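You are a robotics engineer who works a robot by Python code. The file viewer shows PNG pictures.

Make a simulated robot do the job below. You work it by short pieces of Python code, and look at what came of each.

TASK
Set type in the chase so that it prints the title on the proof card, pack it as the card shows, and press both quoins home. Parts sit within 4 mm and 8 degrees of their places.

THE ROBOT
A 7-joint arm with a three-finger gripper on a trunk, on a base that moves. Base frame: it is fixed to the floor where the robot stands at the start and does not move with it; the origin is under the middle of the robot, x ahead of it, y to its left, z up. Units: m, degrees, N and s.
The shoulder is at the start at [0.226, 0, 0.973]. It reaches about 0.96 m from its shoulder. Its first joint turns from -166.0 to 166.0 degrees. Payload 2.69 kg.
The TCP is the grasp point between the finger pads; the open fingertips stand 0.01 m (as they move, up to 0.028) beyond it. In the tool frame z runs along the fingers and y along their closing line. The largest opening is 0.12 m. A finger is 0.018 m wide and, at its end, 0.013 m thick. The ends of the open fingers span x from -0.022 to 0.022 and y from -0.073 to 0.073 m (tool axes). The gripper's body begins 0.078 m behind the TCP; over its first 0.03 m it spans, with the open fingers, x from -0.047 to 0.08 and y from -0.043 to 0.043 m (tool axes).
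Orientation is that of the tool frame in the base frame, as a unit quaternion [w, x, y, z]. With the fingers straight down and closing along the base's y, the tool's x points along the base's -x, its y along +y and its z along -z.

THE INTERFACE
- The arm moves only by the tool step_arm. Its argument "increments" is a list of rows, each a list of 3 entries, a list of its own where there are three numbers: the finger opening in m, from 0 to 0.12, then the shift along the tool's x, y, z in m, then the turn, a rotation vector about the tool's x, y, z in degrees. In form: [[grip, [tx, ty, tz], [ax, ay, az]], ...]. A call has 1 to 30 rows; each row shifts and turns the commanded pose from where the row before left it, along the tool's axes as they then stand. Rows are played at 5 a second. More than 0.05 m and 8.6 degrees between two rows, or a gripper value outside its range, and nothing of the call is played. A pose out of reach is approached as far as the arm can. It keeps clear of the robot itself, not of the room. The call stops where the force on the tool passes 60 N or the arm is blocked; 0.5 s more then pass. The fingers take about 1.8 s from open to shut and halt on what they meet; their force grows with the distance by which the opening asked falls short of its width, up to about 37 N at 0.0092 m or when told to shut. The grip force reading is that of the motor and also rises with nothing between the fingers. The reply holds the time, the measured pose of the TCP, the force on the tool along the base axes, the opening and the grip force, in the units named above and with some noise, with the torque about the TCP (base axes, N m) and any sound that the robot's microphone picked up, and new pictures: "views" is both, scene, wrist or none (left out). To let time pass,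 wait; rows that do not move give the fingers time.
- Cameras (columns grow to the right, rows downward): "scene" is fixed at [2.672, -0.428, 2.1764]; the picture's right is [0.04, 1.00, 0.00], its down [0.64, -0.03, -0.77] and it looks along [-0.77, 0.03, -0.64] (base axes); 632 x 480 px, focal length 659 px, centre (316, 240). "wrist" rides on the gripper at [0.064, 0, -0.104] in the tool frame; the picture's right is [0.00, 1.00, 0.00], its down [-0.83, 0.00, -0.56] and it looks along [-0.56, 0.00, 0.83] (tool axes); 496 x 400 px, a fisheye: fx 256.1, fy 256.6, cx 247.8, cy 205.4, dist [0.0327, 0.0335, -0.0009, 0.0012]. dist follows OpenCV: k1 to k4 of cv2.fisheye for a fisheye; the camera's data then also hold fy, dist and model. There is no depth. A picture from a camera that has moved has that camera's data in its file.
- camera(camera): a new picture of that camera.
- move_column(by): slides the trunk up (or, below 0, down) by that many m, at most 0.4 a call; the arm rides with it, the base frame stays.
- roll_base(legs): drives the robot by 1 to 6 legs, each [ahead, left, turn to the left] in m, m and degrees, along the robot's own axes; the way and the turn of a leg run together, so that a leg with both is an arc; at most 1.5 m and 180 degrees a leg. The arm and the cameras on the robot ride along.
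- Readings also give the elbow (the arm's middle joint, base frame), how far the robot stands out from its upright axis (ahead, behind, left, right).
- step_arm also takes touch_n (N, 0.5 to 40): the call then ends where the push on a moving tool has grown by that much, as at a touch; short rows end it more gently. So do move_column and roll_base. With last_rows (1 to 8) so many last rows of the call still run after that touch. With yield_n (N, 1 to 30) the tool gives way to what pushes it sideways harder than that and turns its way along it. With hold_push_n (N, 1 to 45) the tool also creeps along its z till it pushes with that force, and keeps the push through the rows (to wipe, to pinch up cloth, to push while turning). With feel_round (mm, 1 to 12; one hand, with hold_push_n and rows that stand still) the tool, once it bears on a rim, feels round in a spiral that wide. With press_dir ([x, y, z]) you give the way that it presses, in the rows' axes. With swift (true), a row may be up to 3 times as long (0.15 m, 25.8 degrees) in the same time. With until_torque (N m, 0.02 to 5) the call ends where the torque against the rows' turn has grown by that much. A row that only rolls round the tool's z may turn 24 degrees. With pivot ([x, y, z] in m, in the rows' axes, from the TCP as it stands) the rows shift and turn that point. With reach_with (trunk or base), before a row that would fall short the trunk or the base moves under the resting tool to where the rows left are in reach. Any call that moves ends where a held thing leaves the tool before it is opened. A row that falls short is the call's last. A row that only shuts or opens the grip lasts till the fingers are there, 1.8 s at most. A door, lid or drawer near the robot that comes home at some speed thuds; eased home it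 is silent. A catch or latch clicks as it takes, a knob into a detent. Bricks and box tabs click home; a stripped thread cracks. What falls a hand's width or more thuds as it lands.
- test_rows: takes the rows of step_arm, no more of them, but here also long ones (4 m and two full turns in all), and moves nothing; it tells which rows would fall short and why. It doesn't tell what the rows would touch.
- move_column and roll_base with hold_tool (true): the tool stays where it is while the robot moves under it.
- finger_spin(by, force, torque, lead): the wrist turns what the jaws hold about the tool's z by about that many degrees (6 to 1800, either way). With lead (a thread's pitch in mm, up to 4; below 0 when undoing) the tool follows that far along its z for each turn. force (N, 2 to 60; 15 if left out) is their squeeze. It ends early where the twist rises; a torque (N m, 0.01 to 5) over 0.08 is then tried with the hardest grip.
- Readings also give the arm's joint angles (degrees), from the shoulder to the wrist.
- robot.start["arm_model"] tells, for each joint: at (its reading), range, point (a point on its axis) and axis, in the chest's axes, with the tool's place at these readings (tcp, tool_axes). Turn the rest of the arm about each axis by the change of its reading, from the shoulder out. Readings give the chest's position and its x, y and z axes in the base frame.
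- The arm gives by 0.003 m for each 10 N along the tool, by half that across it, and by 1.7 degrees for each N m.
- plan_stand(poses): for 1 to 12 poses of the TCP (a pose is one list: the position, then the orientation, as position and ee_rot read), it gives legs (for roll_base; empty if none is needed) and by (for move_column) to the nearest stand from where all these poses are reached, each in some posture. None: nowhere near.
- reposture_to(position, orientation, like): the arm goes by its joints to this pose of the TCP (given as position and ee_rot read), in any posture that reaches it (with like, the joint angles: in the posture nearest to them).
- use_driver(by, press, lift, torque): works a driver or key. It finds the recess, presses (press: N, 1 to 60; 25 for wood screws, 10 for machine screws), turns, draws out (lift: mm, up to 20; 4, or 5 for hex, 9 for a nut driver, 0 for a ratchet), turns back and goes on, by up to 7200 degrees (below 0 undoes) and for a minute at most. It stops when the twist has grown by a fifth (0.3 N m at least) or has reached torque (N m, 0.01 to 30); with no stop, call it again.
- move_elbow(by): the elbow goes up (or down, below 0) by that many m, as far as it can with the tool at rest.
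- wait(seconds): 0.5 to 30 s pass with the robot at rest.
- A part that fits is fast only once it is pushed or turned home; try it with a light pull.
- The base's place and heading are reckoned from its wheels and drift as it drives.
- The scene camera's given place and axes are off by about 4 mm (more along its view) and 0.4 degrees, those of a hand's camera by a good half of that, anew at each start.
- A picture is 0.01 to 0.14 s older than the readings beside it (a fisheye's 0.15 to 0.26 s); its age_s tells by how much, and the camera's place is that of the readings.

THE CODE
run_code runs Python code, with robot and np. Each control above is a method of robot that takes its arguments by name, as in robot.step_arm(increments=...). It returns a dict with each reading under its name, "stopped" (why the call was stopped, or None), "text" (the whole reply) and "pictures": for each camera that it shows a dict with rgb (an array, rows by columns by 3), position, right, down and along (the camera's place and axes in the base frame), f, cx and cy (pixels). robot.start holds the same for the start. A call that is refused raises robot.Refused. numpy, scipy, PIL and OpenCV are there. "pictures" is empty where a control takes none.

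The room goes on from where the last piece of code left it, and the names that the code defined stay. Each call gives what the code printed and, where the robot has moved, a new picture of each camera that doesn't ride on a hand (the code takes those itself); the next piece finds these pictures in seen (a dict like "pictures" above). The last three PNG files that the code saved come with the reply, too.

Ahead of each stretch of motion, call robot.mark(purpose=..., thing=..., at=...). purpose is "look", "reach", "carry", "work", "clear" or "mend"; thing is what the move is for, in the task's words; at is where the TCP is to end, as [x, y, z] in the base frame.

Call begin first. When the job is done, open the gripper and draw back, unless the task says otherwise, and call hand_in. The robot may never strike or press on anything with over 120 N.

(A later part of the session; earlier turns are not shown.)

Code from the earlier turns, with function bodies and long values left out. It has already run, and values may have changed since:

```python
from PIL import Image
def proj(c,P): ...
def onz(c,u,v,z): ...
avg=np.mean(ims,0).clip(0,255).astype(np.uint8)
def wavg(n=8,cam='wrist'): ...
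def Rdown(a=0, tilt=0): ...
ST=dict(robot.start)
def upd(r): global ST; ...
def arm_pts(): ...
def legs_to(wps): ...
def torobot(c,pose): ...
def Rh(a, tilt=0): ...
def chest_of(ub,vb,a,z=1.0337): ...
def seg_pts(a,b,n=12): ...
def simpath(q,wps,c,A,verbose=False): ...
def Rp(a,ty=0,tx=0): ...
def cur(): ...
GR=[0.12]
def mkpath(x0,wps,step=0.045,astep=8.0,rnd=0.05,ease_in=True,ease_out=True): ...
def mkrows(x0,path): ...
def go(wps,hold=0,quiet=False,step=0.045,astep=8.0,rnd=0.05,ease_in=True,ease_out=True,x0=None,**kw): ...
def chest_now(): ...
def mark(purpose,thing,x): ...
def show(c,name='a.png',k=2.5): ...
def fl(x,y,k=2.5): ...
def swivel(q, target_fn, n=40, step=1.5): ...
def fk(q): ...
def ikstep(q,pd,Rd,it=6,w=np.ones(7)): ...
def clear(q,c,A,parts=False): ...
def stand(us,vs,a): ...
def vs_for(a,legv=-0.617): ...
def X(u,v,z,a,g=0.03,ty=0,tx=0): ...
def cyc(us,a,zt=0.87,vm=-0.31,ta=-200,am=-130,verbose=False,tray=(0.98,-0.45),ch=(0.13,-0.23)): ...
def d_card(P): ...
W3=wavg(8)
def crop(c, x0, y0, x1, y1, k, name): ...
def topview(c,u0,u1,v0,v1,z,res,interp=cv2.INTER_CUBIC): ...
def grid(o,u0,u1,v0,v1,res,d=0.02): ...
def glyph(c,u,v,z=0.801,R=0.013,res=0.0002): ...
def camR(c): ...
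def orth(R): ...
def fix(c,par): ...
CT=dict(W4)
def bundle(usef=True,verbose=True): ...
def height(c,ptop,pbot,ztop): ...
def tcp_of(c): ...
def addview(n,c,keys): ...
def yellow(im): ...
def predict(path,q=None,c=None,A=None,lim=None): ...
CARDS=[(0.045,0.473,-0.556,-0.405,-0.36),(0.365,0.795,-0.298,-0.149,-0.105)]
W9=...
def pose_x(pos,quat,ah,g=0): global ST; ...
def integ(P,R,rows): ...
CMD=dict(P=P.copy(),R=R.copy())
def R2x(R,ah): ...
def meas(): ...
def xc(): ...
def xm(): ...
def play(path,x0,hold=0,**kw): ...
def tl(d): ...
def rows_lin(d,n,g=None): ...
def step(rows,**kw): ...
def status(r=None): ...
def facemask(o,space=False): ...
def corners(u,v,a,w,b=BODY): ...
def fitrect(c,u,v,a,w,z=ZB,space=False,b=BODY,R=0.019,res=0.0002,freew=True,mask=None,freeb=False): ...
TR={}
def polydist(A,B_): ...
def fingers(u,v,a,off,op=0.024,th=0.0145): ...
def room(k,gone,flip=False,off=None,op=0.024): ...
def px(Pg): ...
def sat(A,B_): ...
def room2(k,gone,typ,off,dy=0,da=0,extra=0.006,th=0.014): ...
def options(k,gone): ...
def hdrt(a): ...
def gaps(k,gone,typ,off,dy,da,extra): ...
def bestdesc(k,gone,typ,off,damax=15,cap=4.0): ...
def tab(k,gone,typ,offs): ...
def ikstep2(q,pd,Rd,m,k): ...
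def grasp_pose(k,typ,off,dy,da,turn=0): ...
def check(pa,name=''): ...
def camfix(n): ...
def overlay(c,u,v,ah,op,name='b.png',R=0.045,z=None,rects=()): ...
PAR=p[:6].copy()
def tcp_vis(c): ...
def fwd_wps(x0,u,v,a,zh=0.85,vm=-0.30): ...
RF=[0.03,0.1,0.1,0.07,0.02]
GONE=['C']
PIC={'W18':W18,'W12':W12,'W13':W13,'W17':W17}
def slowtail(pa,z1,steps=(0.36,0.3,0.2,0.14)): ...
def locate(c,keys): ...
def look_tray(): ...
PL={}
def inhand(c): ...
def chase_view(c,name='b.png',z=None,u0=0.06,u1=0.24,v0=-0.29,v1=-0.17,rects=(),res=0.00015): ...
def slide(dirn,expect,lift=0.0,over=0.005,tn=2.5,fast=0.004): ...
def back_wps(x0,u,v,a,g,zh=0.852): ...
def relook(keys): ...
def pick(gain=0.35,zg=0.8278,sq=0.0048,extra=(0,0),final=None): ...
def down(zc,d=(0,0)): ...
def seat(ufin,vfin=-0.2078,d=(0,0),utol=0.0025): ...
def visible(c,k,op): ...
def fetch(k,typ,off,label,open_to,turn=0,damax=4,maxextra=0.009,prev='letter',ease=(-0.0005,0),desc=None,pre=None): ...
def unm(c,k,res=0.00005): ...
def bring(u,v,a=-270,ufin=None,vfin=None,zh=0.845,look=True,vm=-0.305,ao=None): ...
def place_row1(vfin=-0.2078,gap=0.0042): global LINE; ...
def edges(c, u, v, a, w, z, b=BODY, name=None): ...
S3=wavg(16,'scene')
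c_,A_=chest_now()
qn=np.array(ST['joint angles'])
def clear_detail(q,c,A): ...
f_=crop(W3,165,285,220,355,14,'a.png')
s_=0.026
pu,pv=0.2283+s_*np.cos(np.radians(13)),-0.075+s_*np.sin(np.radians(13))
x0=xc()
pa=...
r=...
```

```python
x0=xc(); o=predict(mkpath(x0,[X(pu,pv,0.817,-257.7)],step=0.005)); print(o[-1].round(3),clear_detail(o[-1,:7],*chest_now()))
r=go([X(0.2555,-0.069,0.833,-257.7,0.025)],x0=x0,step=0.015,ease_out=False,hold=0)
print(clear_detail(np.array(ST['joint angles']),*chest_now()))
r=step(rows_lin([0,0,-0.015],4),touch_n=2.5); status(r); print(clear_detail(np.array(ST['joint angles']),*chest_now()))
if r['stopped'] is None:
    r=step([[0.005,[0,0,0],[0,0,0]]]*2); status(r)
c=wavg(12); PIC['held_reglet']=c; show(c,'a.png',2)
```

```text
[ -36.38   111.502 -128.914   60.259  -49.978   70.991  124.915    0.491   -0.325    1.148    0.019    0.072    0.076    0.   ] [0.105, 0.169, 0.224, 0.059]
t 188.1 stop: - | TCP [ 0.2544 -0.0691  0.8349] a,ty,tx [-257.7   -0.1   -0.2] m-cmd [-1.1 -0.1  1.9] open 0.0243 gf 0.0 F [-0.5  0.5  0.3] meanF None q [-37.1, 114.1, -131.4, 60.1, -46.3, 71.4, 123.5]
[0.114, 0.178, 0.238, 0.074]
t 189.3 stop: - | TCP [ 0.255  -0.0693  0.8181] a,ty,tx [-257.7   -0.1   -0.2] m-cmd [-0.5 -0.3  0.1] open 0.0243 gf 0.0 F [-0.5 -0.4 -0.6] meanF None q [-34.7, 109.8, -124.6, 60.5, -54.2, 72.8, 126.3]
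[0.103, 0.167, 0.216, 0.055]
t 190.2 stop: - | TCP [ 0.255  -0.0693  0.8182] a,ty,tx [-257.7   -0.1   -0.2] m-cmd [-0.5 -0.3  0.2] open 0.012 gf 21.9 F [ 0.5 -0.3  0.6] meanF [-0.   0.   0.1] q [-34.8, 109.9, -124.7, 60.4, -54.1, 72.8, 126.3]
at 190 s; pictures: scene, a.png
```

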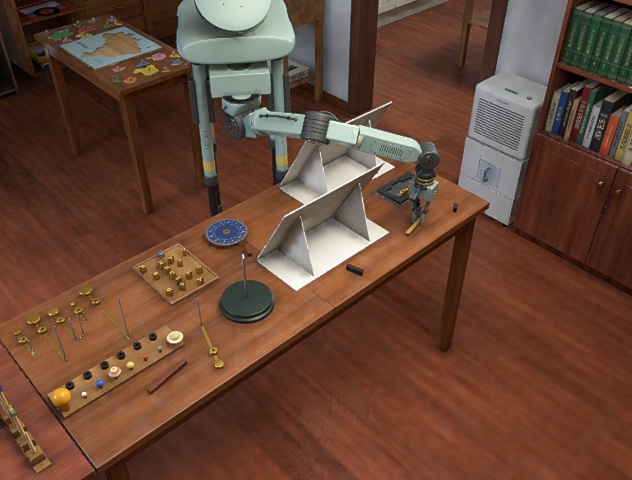

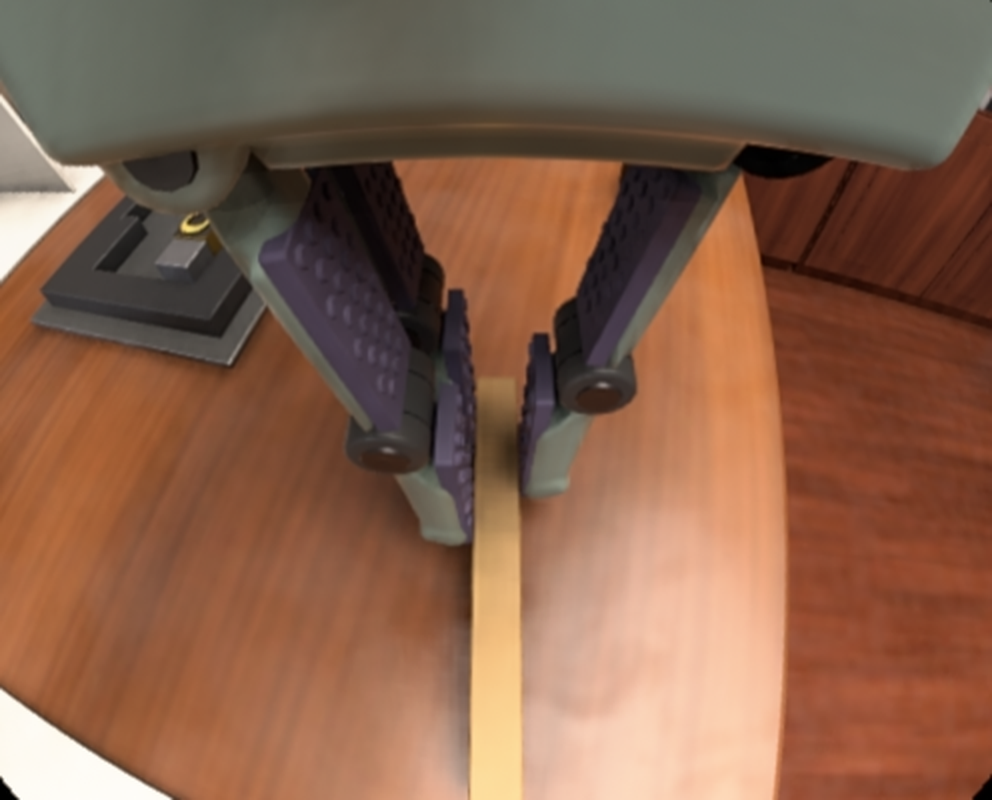

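```python
ct=fix(CT,PAR); print('left end x',onz(ct,*fl(497,378,2),0.8182-0.7975)[0])
PL.update(k='reglet',label='reglet',zg=0.8182+0.004)
x0=xc(); g=x0[6]
pa=slowtail(mkpath(x0,[X(x0[0],x0[1],0.865,x0[3],g),X(0.135,-0.225,0.872,-270,g),X(0.121,-0.240,0.858,-270,g)],rnd=[0.025,0.025],step=0.04),0.847,(0.42,0.34,0.24))
o=predict(pa); print(o[:,-4].round(3),o[-1,:7].round())
mark('carry','reglet',X(0.125,-0.24,0.822,0)); r=play(pa,x0,hold=2); status(r)
c=wavg(12); PIC['reglet_over']=c; show(c,'a.png',2); chase_view(c,z=0.797)
```

```text
left end x -0.02500473483220801
[0.03  0.057 0.073 0.081 0.081 0.079 0.072 0.064 0.06  0.057 0.056] [ -41.  112. -111.   81.  -64.   75.  169.]
t 192.9 stop: - | TCP [ 0.1198 -0.2405  0.8473] a,ty,tx [-270.1   -0.1    0.2] m-cmd [-1.2 -0.5  0.3] open 0.012 gf 22.1 F [-0.2  0.1 -0.5] meanF [-0.2  0.2  0.2] q [-41.3, 114.7, -113.3, 82.0, -61.2, 72.6, 169.1]
at 193 s; pictures: scene, a.png, b.png
```

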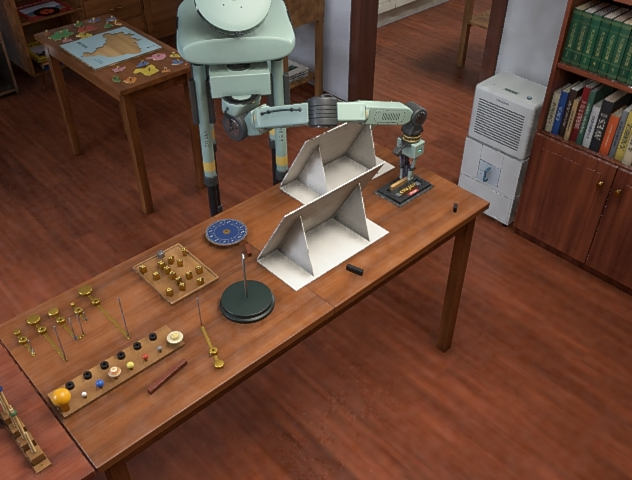

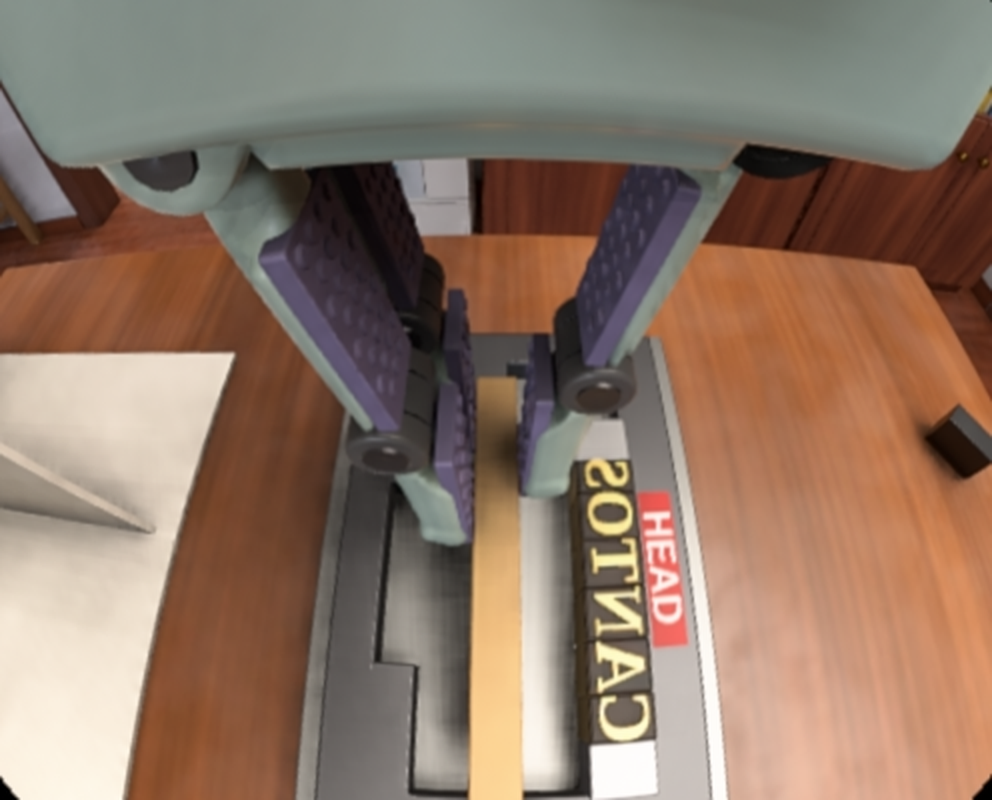

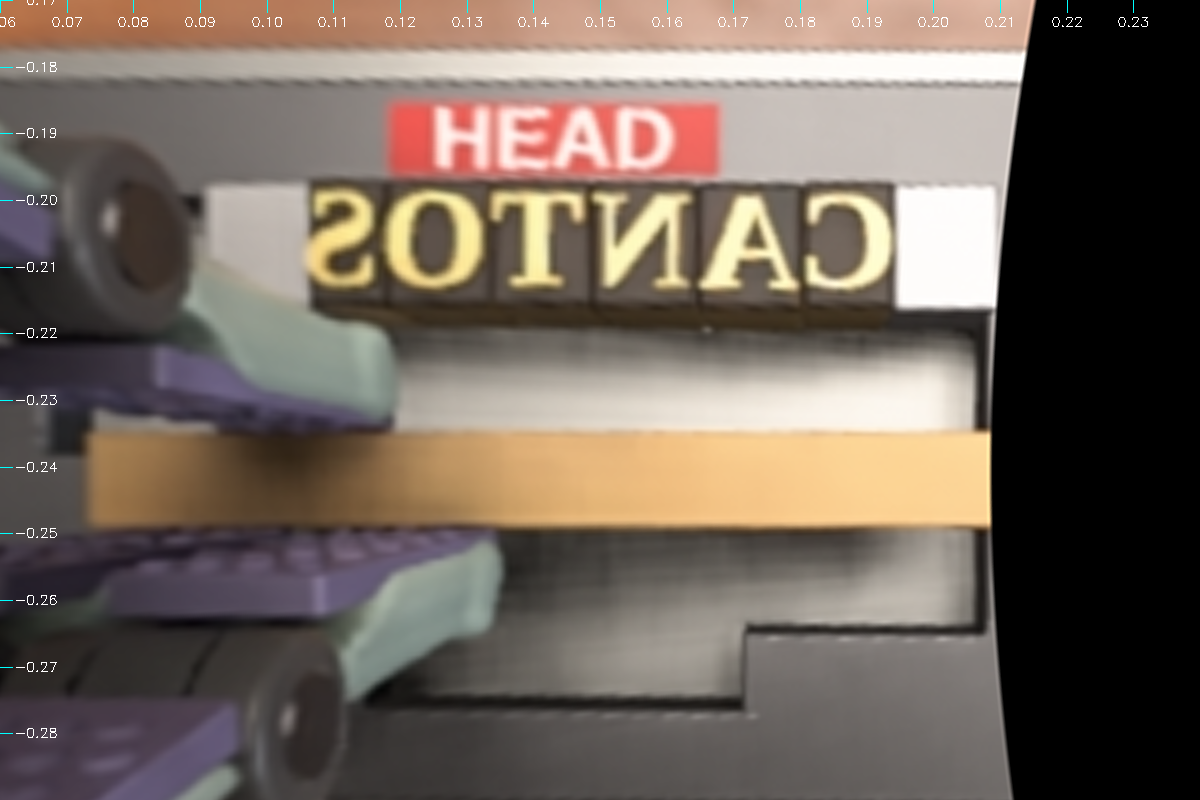

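```python
r=down(0.8215,d=(-0.003,0)); status(r)
if r['stopped'] and abs(CMD['P'][2]-0.8215)<0.003:
    r=slide([1,0,0],0.1235-CMD['P'][0],lift=0.0004,over=0.006)
c=wavg(12); PIC['reglet_down']=c; show(c,'a.png',2)
```

```text
t 195.0 stop: stopped in row 8: the force on the tool changed by as much a | TCP [ 0.1181 -0.2398  0.8243] a,ty,tx [-270.1   -0.1    0.2] m-cmd [0.1 0.2 0. ] open 0.012 gf 22.1 F [-0.1 -0.9  0.9] meanF None q [-42.1, 112.8, -114.8, 81.8, -62.6, 70.9, 169.6]
t 196.7 stop: stopped in row 6: the force on the tool changed by as much a | TCP [ 0.1237 -0.2401  0.8249] a,ty,tx [-270.1    0.     0.2] m-cmd [ 0.  -0.1  0.2] open 0.012 gf 22.1 F [-0.6  0.   0. ] meanF None q [-41.2, 113.1, -114.6, 82.8, -62.6, 70.6, 169.7]
at 197 s; pictures: scene, a.png
```

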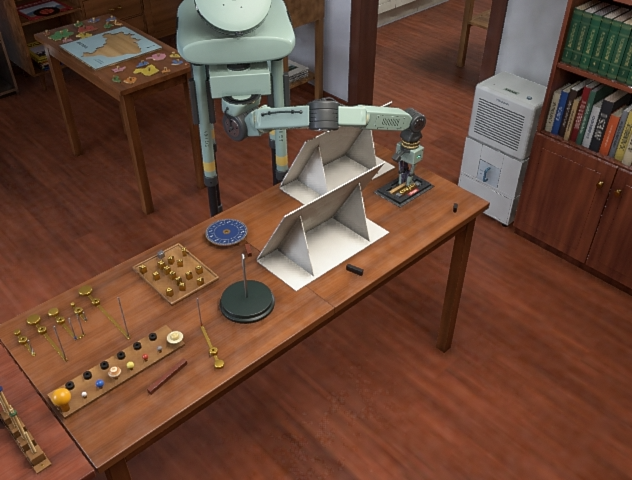

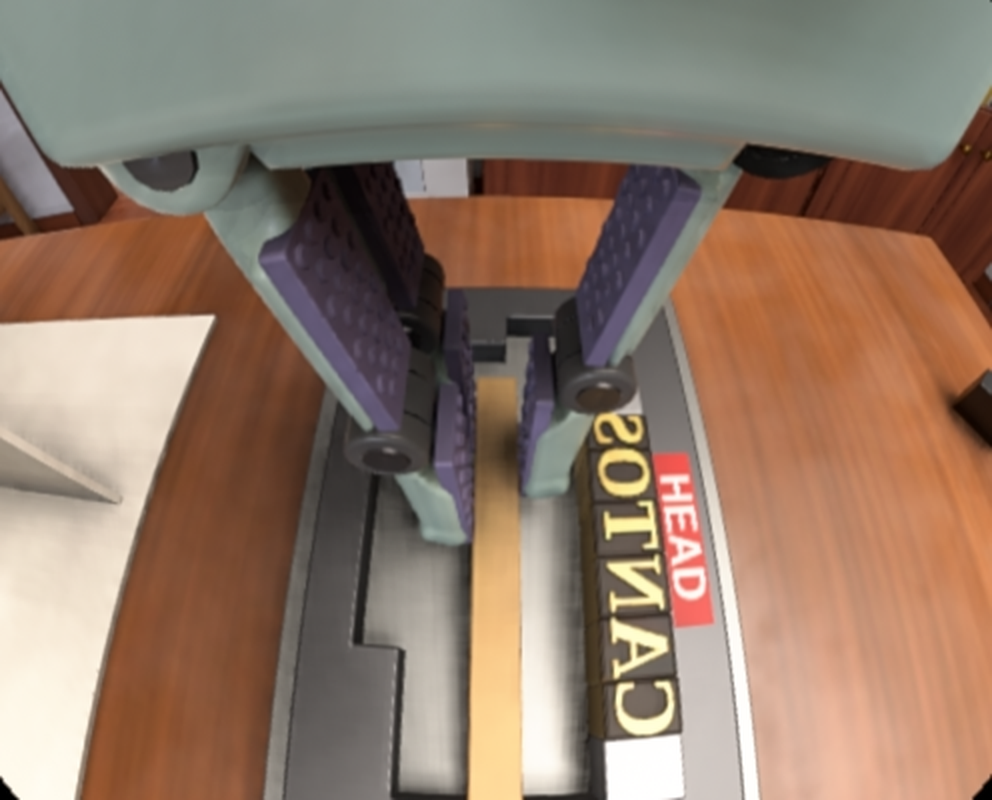

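```python
mark('clear','reglet',X(0.123,-0.24,0.845,0))
r=step(rows_lin([-0.0005,0,0],1)+[[0.0165,[0,0,0],[0,0,0]]]); status(r)
x0=xc(); mark('reach','reglet',X(0.146,-0.2135,0.817,0))
pa=np.array([X(x0[0],x0[1],0.835,-270,0.0165),X(x0[0]+0.001,x0[1],0.846,-270,0.0165),X(0.129,-0.235,0.85,-270,0.03),X(0.136,-0.227,0.85,-270,0.045),X(0.142,-0.219,0.85,-270,0.06),X(0.145,-0.215,0.847,-270,0.075),X(0.146,-0.2135,0.843,-270,0.075),X(0.146,-0.2135,0.84,-270,0.075)])
r=play(pa,x0,hold=2); status(r)
c=wavg(12); PIC['reglet_open']=c; show(c,'a.png',2); chase_view(c,z=0.8015)
```

```text
t 197.8 stop: - | TCP [ 0.1238 -0.24    0.8249] a,ty,tx [-270.1    0.     0.2] m-cmd [0.6 0.  0.2] open 0.0164 gf 0.0 F [ 0.6  0.4 -0.7] meanF None q [-41.2, 113.1, -114.7, 82.8, -62.6, 70.6, 169.6]
t 199.9 stop: - | TCP [ 0.1479 -0.2129  0.8392] a,ty,tx [-270.1    0.1    0.3] m-cmd [ 1.9  0.6 -0.8] open 0.0749 gf 0.1 F [ 0.2 -0.2  0.3] meanF [-0.3 -0.7  0.1] q [-37.9, 113.8, -113.8, 81.5, -61.8, 72.0, 165.3]
at 200 s; pictures: scene, a.png, b.png
```

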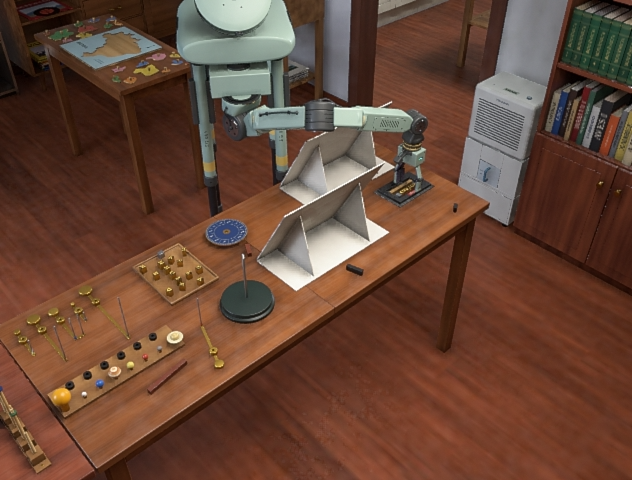

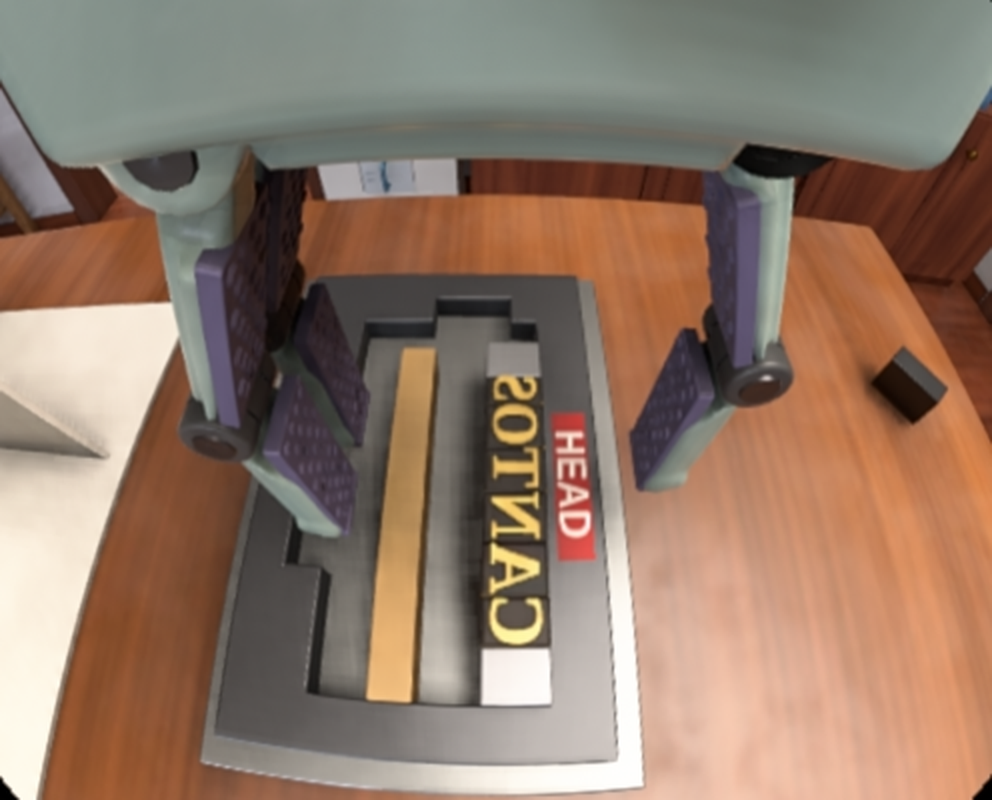

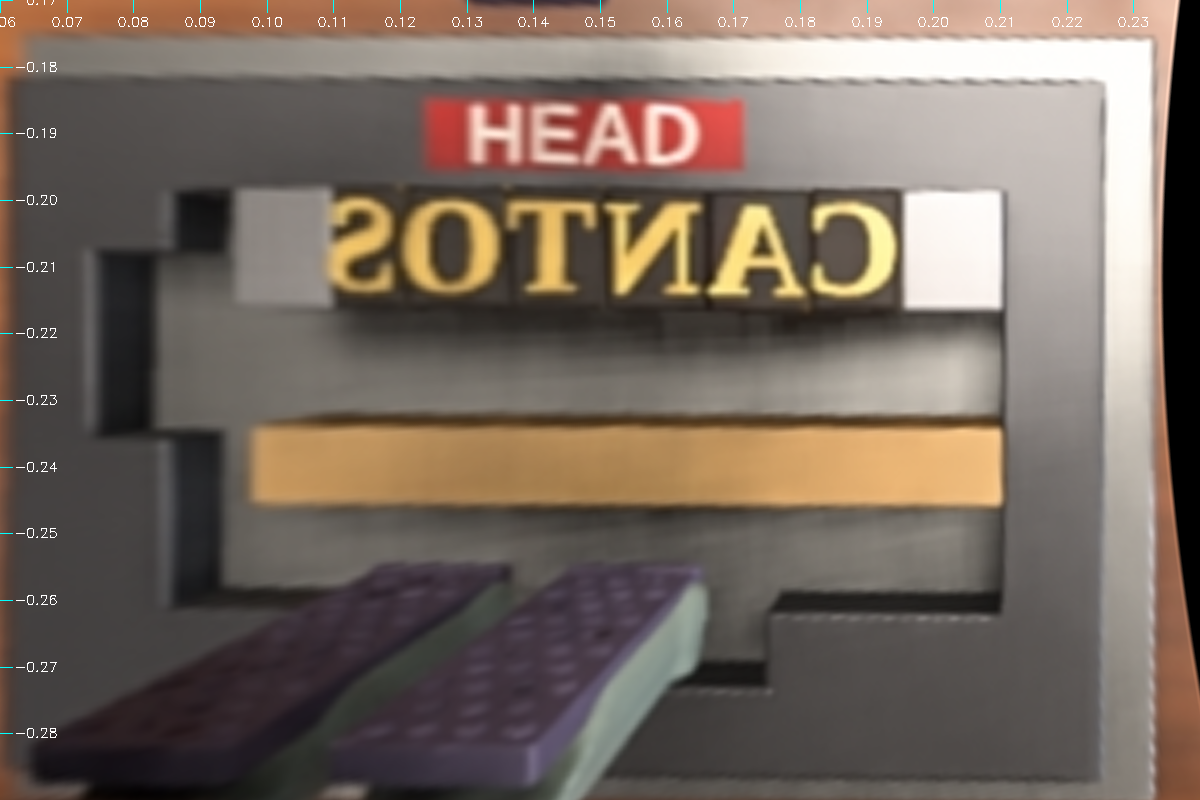

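```python
ct=fix(CT,PAR); f_=crop(c,150,180,340,280,6,'b.png')
for q_,xy in[(fl(347,533,2),(0.022,0.038)),(fl(641,489,2),(0.009,-0.038)),(fl(361,443,2),(-0.004,0.038))]:
    zs=np.arange(0.012,0.032,0.0002); e=[np.linalg.norm(proj(ct,[xy[0],xy[1],z])-q_) for z in zs]; print('tip ext',zs[np.argmin(e)].round(4),min(e).round(1))
r=step(rows_lin([-0.001,0,-0.0225],5),touch_n=2.5); status(r)
if r['stopped'] is None:
    mark('work','reglet',X(0.145,-0.191,0.817,0))
    r=slide([0,1,0],-0.1915-CMD['P'][1],tn=3.0)
c=wavg(12); PIC['reglet_home']=c; show(c,'a.png',2); chase_view(c,z=0.8015)
```

```text
tip ext 0.0216 0.2
tip ext 0.0228 0.8
tip ext 0.0222 0.5
t 201.3 stop: - | TCP [ 0.1457 -0.2141  0.8171] a,ty,tx [-270.1    0.1    0.3] m-cmd [ 0.7 -0.6 -0.4] open 0.0749 gf 0.1 F [0.4 0.  0.3] meanF None q [-38.6, 112.1, -115.1, 81.6, -63.2, 70.3, 166.0]
t 204.3 stop: stopped in row 12: the force on the tool changed by as much  | TCP [ 0.1458 -0.1906  0.8183] a,ty,tx [-270.2    0.1    0.2] m-cmd [0.8 0.  0.8] open 0.0749 gf 0.7 F [-0.2 -0.9  0.3] meanF None q [-39.4, 110.5, -115.4, 76.5, -63.0, 71.9, 162.4]
at 204 s; pictures: scene, a.png, b.png
```

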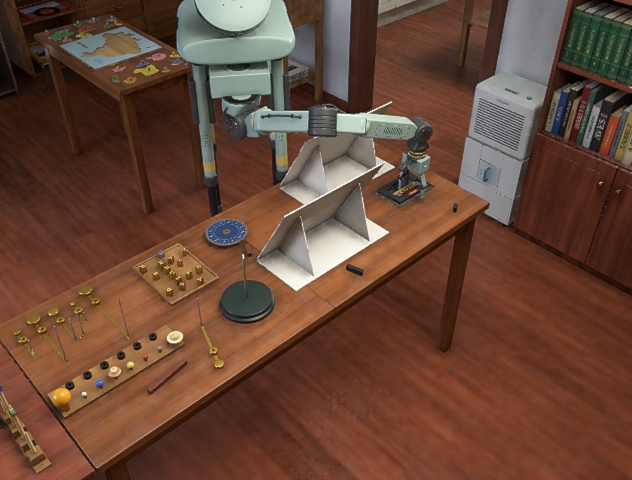

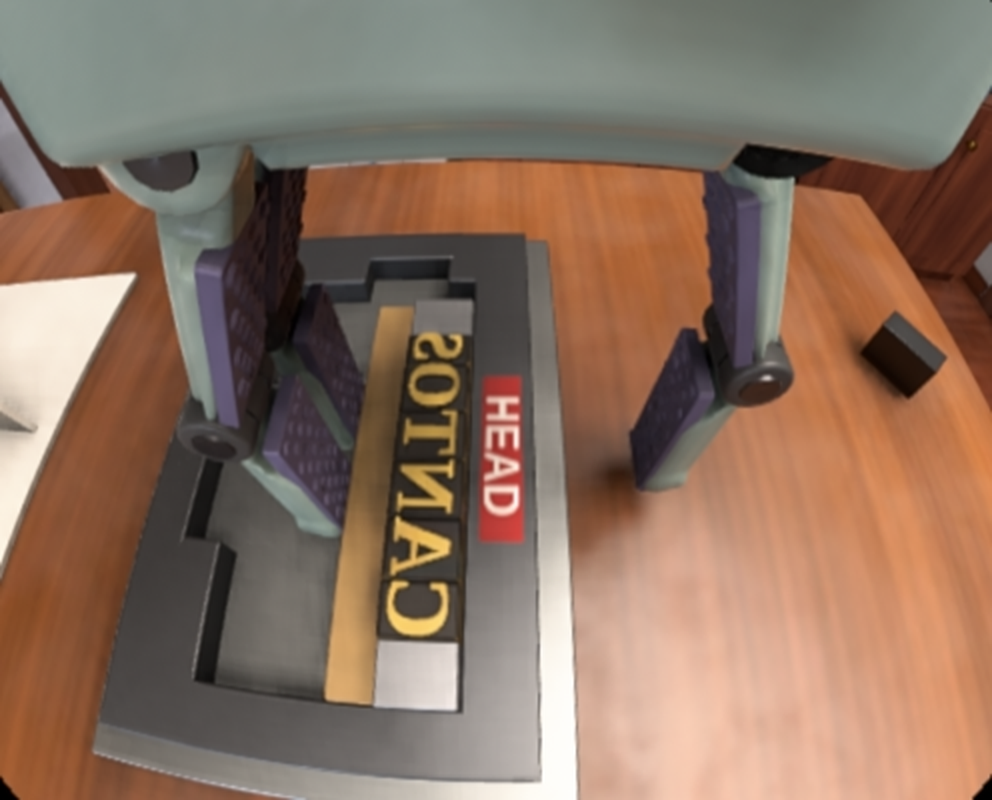

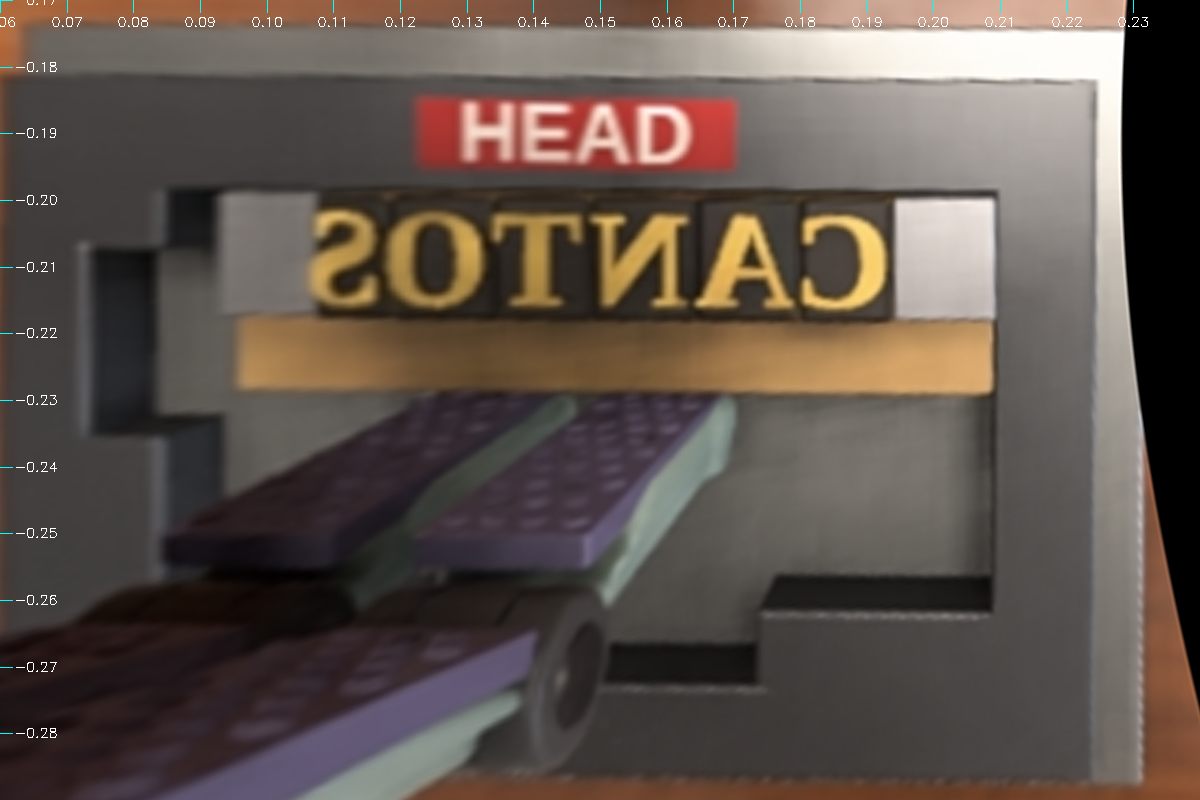

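```python
import inspect
print(xc(), GR)
```

```text
[   0.145    -0.1906    0.8175 -270.       -0.        0.        0.075 ] [0.075]
at 204 s; pictures: none, as the robot has not moved
```

```python
import types
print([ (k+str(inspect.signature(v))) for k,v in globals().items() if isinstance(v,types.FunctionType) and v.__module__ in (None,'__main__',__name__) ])
print(TR); print(GONE); print(RF, PL.keys()); print(list(PIC.keys()))
c=wavg(10); show(c,'a.png',2)
s=robot.camera(camera='scene')['pictures']['scene']
from PIL import Image
Image.fromarray(s['rgb']).resize((1264,960),Image.LANCZOS).save('b.png')
```

```text
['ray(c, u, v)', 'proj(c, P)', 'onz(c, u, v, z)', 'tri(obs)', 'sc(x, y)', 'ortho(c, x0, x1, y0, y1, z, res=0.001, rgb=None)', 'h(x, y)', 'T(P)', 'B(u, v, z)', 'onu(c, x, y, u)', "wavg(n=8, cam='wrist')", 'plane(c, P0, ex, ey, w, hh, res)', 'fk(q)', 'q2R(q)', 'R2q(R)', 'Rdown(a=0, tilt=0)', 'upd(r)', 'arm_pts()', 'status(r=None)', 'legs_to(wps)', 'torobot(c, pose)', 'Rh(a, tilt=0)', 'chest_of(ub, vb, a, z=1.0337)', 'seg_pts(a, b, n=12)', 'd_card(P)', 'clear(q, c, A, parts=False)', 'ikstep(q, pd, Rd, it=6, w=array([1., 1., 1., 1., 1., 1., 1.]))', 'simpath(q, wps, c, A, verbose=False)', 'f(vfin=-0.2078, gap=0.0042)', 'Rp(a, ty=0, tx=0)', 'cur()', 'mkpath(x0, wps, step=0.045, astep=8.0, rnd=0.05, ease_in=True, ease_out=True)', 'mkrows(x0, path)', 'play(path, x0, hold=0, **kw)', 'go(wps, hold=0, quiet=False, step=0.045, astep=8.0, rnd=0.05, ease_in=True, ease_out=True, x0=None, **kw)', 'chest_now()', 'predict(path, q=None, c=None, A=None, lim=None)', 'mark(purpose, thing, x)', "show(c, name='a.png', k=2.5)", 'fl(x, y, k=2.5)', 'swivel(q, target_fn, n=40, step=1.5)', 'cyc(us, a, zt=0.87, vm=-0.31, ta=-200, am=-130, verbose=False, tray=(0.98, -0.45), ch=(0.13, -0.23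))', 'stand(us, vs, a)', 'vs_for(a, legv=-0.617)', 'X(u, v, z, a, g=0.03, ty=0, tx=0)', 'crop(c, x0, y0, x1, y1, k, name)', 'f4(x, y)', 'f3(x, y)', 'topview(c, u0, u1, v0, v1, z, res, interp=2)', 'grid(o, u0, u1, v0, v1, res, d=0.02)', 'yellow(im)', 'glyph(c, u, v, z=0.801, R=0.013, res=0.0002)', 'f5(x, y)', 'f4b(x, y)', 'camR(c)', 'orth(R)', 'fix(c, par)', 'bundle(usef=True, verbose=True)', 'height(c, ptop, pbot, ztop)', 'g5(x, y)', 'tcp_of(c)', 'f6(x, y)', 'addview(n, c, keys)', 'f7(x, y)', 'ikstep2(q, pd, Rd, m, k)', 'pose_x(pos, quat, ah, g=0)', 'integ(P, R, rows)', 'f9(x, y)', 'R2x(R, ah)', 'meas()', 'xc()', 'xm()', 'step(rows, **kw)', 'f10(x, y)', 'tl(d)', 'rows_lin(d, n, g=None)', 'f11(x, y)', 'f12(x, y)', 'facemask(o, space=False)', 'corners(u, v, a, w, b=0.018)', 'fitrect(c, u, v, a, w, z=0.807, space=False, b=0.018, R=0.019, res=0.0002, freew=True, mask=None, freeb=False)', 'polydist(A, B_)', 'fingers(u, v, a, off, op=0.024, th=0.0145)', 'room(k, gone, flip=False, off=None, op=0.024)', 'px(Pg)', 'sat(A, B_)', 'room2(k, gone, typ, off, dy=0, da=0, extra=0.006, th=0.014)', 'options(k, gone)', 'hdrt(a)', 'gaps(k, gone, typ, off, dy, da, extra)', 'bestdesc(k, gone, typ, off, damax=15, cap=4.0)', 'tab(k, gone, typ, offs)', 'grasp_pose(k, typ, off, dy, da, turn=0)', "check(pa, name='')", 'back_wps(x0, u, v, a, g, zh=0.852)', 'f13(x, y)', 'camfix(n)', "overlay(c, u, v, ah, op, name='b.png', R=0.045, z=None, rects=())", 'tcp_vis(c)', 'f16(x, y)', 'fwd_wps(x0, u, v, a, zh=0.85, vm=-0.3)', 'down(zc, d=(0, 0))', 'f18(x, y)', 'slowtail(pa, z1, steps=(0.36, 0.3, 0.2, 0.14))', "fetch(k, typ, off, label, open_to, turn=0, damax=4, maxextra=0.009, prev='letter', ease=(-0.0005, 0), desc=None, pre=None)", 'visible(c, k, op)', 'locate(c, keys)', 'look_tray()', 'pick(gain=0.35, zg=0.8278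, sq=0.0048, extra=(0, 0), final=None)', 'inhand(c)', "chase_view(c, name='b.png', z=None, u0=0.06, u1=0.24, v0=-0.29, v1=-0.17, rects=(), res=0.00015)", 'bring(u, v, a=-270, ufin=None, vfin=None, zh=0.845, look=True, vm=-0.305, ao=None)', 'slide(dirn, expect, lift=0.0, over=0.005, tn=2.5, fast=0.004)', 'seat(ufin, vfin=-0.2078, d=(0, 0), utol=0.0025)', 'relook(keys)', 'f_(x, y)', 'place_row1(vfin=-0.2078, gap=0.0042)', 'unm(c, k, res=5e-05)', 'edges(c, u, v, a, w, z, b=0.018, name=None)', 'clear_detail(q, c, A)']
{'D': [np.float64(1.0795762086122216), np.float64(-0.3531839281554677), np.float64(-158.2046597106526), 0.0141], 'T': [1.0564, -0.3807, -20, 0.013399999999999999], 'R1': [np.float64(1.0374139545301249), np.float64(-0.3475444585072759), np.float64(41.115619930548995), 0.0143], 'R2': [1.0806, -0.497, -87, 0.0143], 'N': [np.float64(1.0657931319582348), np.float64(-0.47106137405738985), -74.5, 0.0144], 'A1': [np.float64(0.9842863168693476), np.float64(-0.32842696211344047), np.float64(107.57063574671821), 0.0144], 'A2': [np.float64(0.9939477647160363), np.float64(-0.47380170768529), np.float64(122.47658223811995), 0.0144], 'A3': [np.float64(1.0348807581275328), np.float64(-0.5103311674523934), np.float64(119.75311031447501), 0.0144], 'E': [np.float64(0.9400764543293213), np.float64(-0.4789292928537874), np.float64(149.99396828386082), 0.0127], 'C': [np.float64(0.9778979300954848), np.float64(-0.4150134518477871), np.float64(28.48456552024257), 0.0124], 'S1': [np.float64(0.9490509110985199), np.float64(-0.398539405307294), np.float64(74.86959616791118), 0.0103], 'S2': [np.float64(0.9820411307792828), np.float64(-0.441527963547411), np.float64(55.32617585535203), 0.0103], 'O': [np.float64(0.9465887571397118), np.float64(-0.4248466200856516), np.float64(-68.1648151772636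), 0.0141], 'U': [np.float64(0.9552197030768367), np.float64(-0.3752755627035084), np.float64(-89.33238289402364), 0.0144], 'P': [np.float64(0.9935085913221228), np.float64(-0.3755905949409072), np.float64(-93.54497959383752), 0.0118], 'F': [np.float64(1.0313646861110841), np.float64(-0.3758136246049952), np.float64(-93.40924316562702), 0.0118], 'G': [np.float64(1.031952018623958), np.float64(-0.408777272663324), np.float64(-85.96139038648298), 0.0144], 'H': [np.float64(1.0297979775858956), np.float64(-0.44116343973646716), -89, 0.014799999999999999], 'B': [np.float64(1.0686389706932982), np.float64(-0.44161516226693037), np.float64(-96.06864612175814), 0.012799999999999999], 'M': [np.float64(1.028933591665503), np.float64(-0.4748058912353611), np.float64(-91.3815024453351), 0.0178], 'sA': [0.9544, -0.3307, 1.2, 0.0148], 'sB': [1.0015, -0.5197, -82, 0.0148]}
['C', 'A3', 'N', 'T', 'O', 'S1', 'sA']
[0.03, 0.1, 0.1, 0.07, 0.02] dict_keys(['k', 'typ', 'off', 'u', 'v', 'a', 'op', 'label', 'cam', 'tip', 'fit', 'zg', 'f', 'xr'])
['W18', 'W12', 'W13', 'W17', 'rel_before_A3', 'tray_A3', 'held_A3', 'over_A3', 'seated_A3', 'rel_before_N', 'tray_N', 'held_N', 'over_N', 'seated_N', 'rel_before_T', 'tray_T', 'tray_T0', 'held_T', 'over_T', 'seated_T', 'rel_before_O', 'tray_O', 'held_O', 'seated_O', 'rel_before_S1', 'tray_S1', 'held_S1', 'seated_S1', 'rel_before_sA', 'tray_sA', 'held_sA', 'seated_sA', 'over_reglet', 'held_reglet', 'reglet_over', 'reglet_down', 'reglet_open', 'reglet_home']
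at 204 s; pictures: a.png, b.png
```

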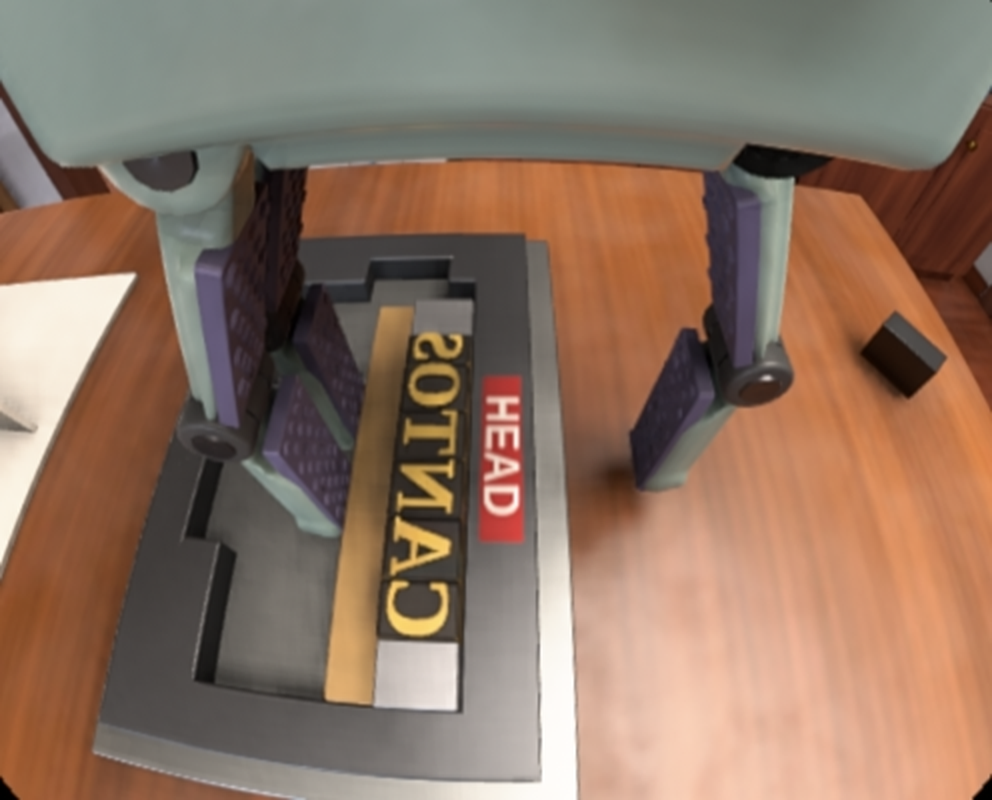

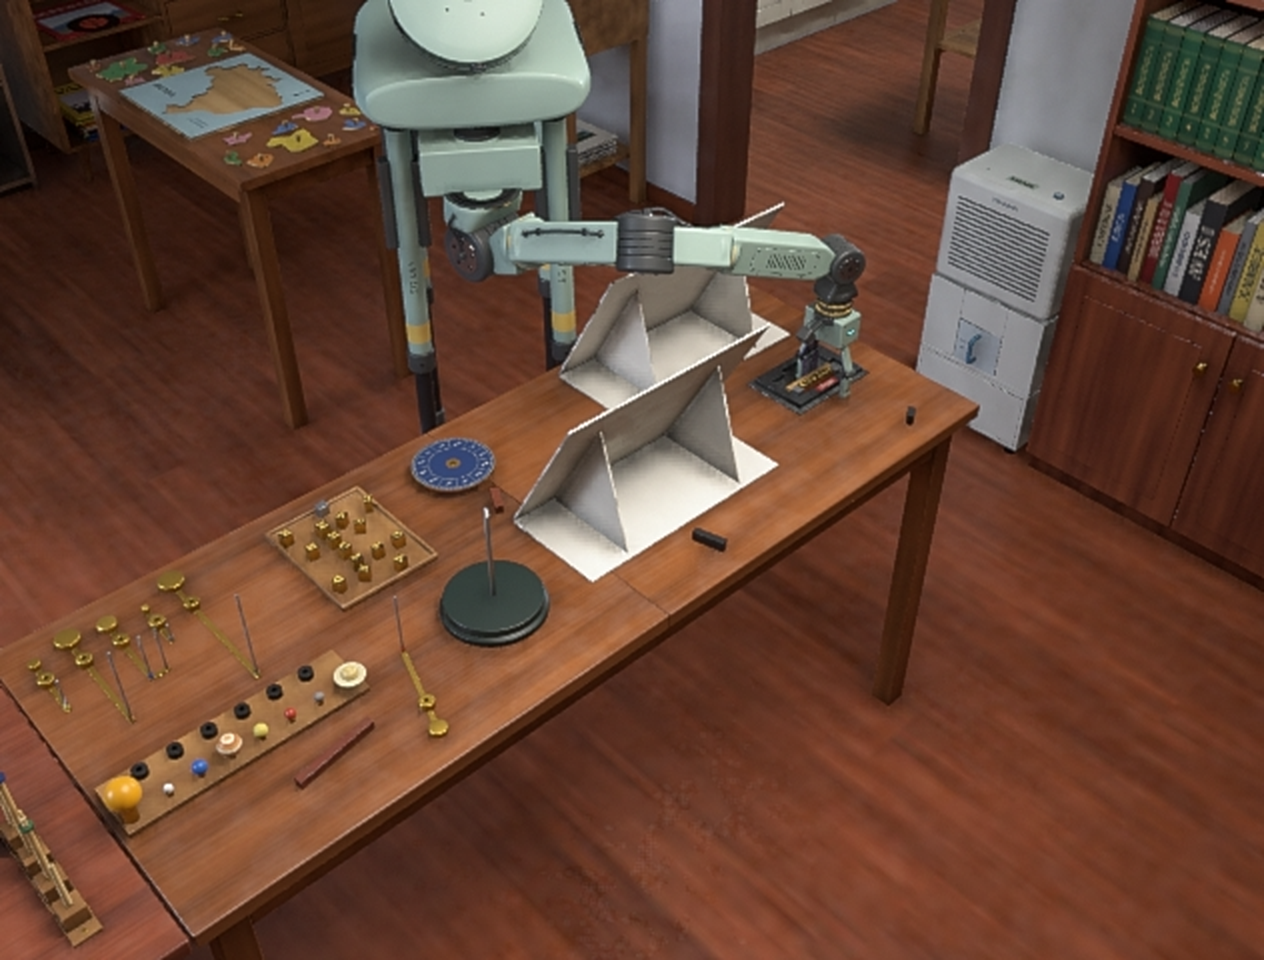

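```python
tab('D',GONE,0,[1.7])
fetch('D',0,0.0017,'letter D',GR[0],prev='reglet',ease=(0,-0.002))
```

```text
D t 0 off 1.7 gap 5.0 dy 0.0 da 0 extra 10.0 [(5.0, 'D', 1), (5.01, 'D', 0), (5.02, 'D', 2)]
D gaps [(4.5, 'D', 0), (4.5, 'D', 1), (4.5, 'D', 2)] pose 1.0812 -0.3526 -68.2 op 0.027
 rows 38 end q [  59.   89.  -82.   67.  -94.   97. -139.] arm 0.055 hand 0.055 leg 0.049 err 0.0000 j7 -139.0 164.0
t 212.8 stop: - | TCP [ 1.0801 -0.354   0.8404] a,ty,tx [-68.2   0.1   0. ] m-cmd [-1.  -1.5 -1.6] open 0.0276 gf 0.1 F [-0.8  0.  -0.6] meanF [-0.1  0.4  0. ] q [59.5, 90.9, -84.7, 67.9, -91.2, 95.2, -138.1]
  located by [('A1', 2.4), ('B', 1.3), ('D', 1.9), ('F', 0.8), ('H', 1.6), ('R1', 0.7)] shift [-1.2  0.   1.6]
  tip [ 1.0785 -0.3542  0.813 ] a -67.8 wanted-tip mm [2.6 1.6] wanted-cmd [-0.  0.] target fit-map [-0.3 -1.3] 4.2
  gaps now [(3.9, 'R1', 1), (4.2, 'D', 1), (4.3, 'D', 2), (5.3, 'D', 0)]
at 213 s; pictures: scene, a.png
```

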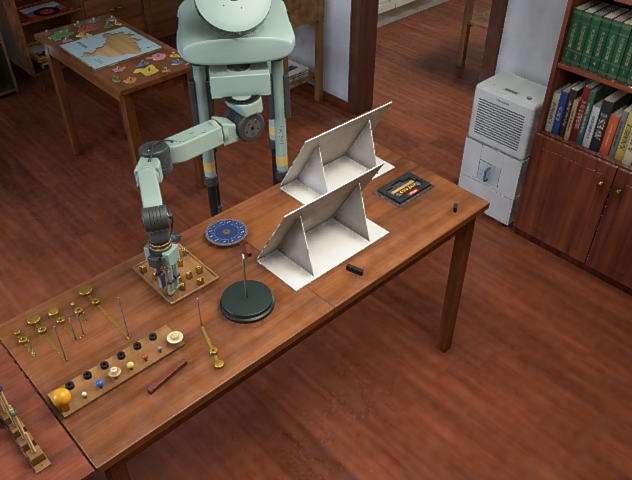

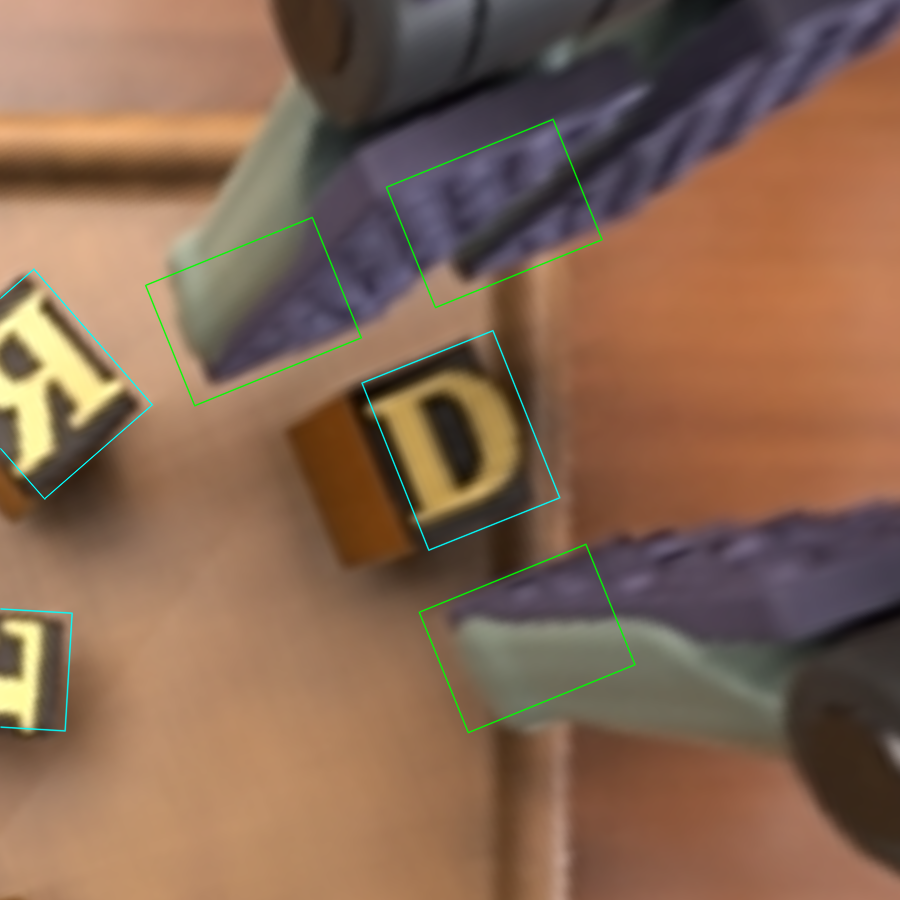

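```python
pick(gain=0.6,zg=0.8298); print(PL['zg'])
```

```text
t 214.6 stop: - | TCP [ 1.0824 -0.3524  0.8289] a,ty,tx [-68.3   0.1   0.1] m-cmd [-0.4 -0.8 -0.9] open 0.0276 gf 0.0 F [0.2 0.6 0.3] meanF None q [59.3, 90.1, -85.3, 67.3, -91.8, 94.2, -138.4]
t 215.6 stop: - | TCP [ 1.0824 -0.3524  0.8289] a,ty,tx [-68.3   0.1   0.1] m-cmd [-0.3 -0.9 -0.9] open 0.0183 gf 15.4 F [-0.8 -0.2 -0.3] meanF [0.3 0.2 0.1] q [59.3, 90.1, -85.3, 67.3, -91.8, 94.2, -138.4]
  near face at x = 7.1 mm
0.8289078998550576
at 216 s; pictures: scene, a.png, b.png
```

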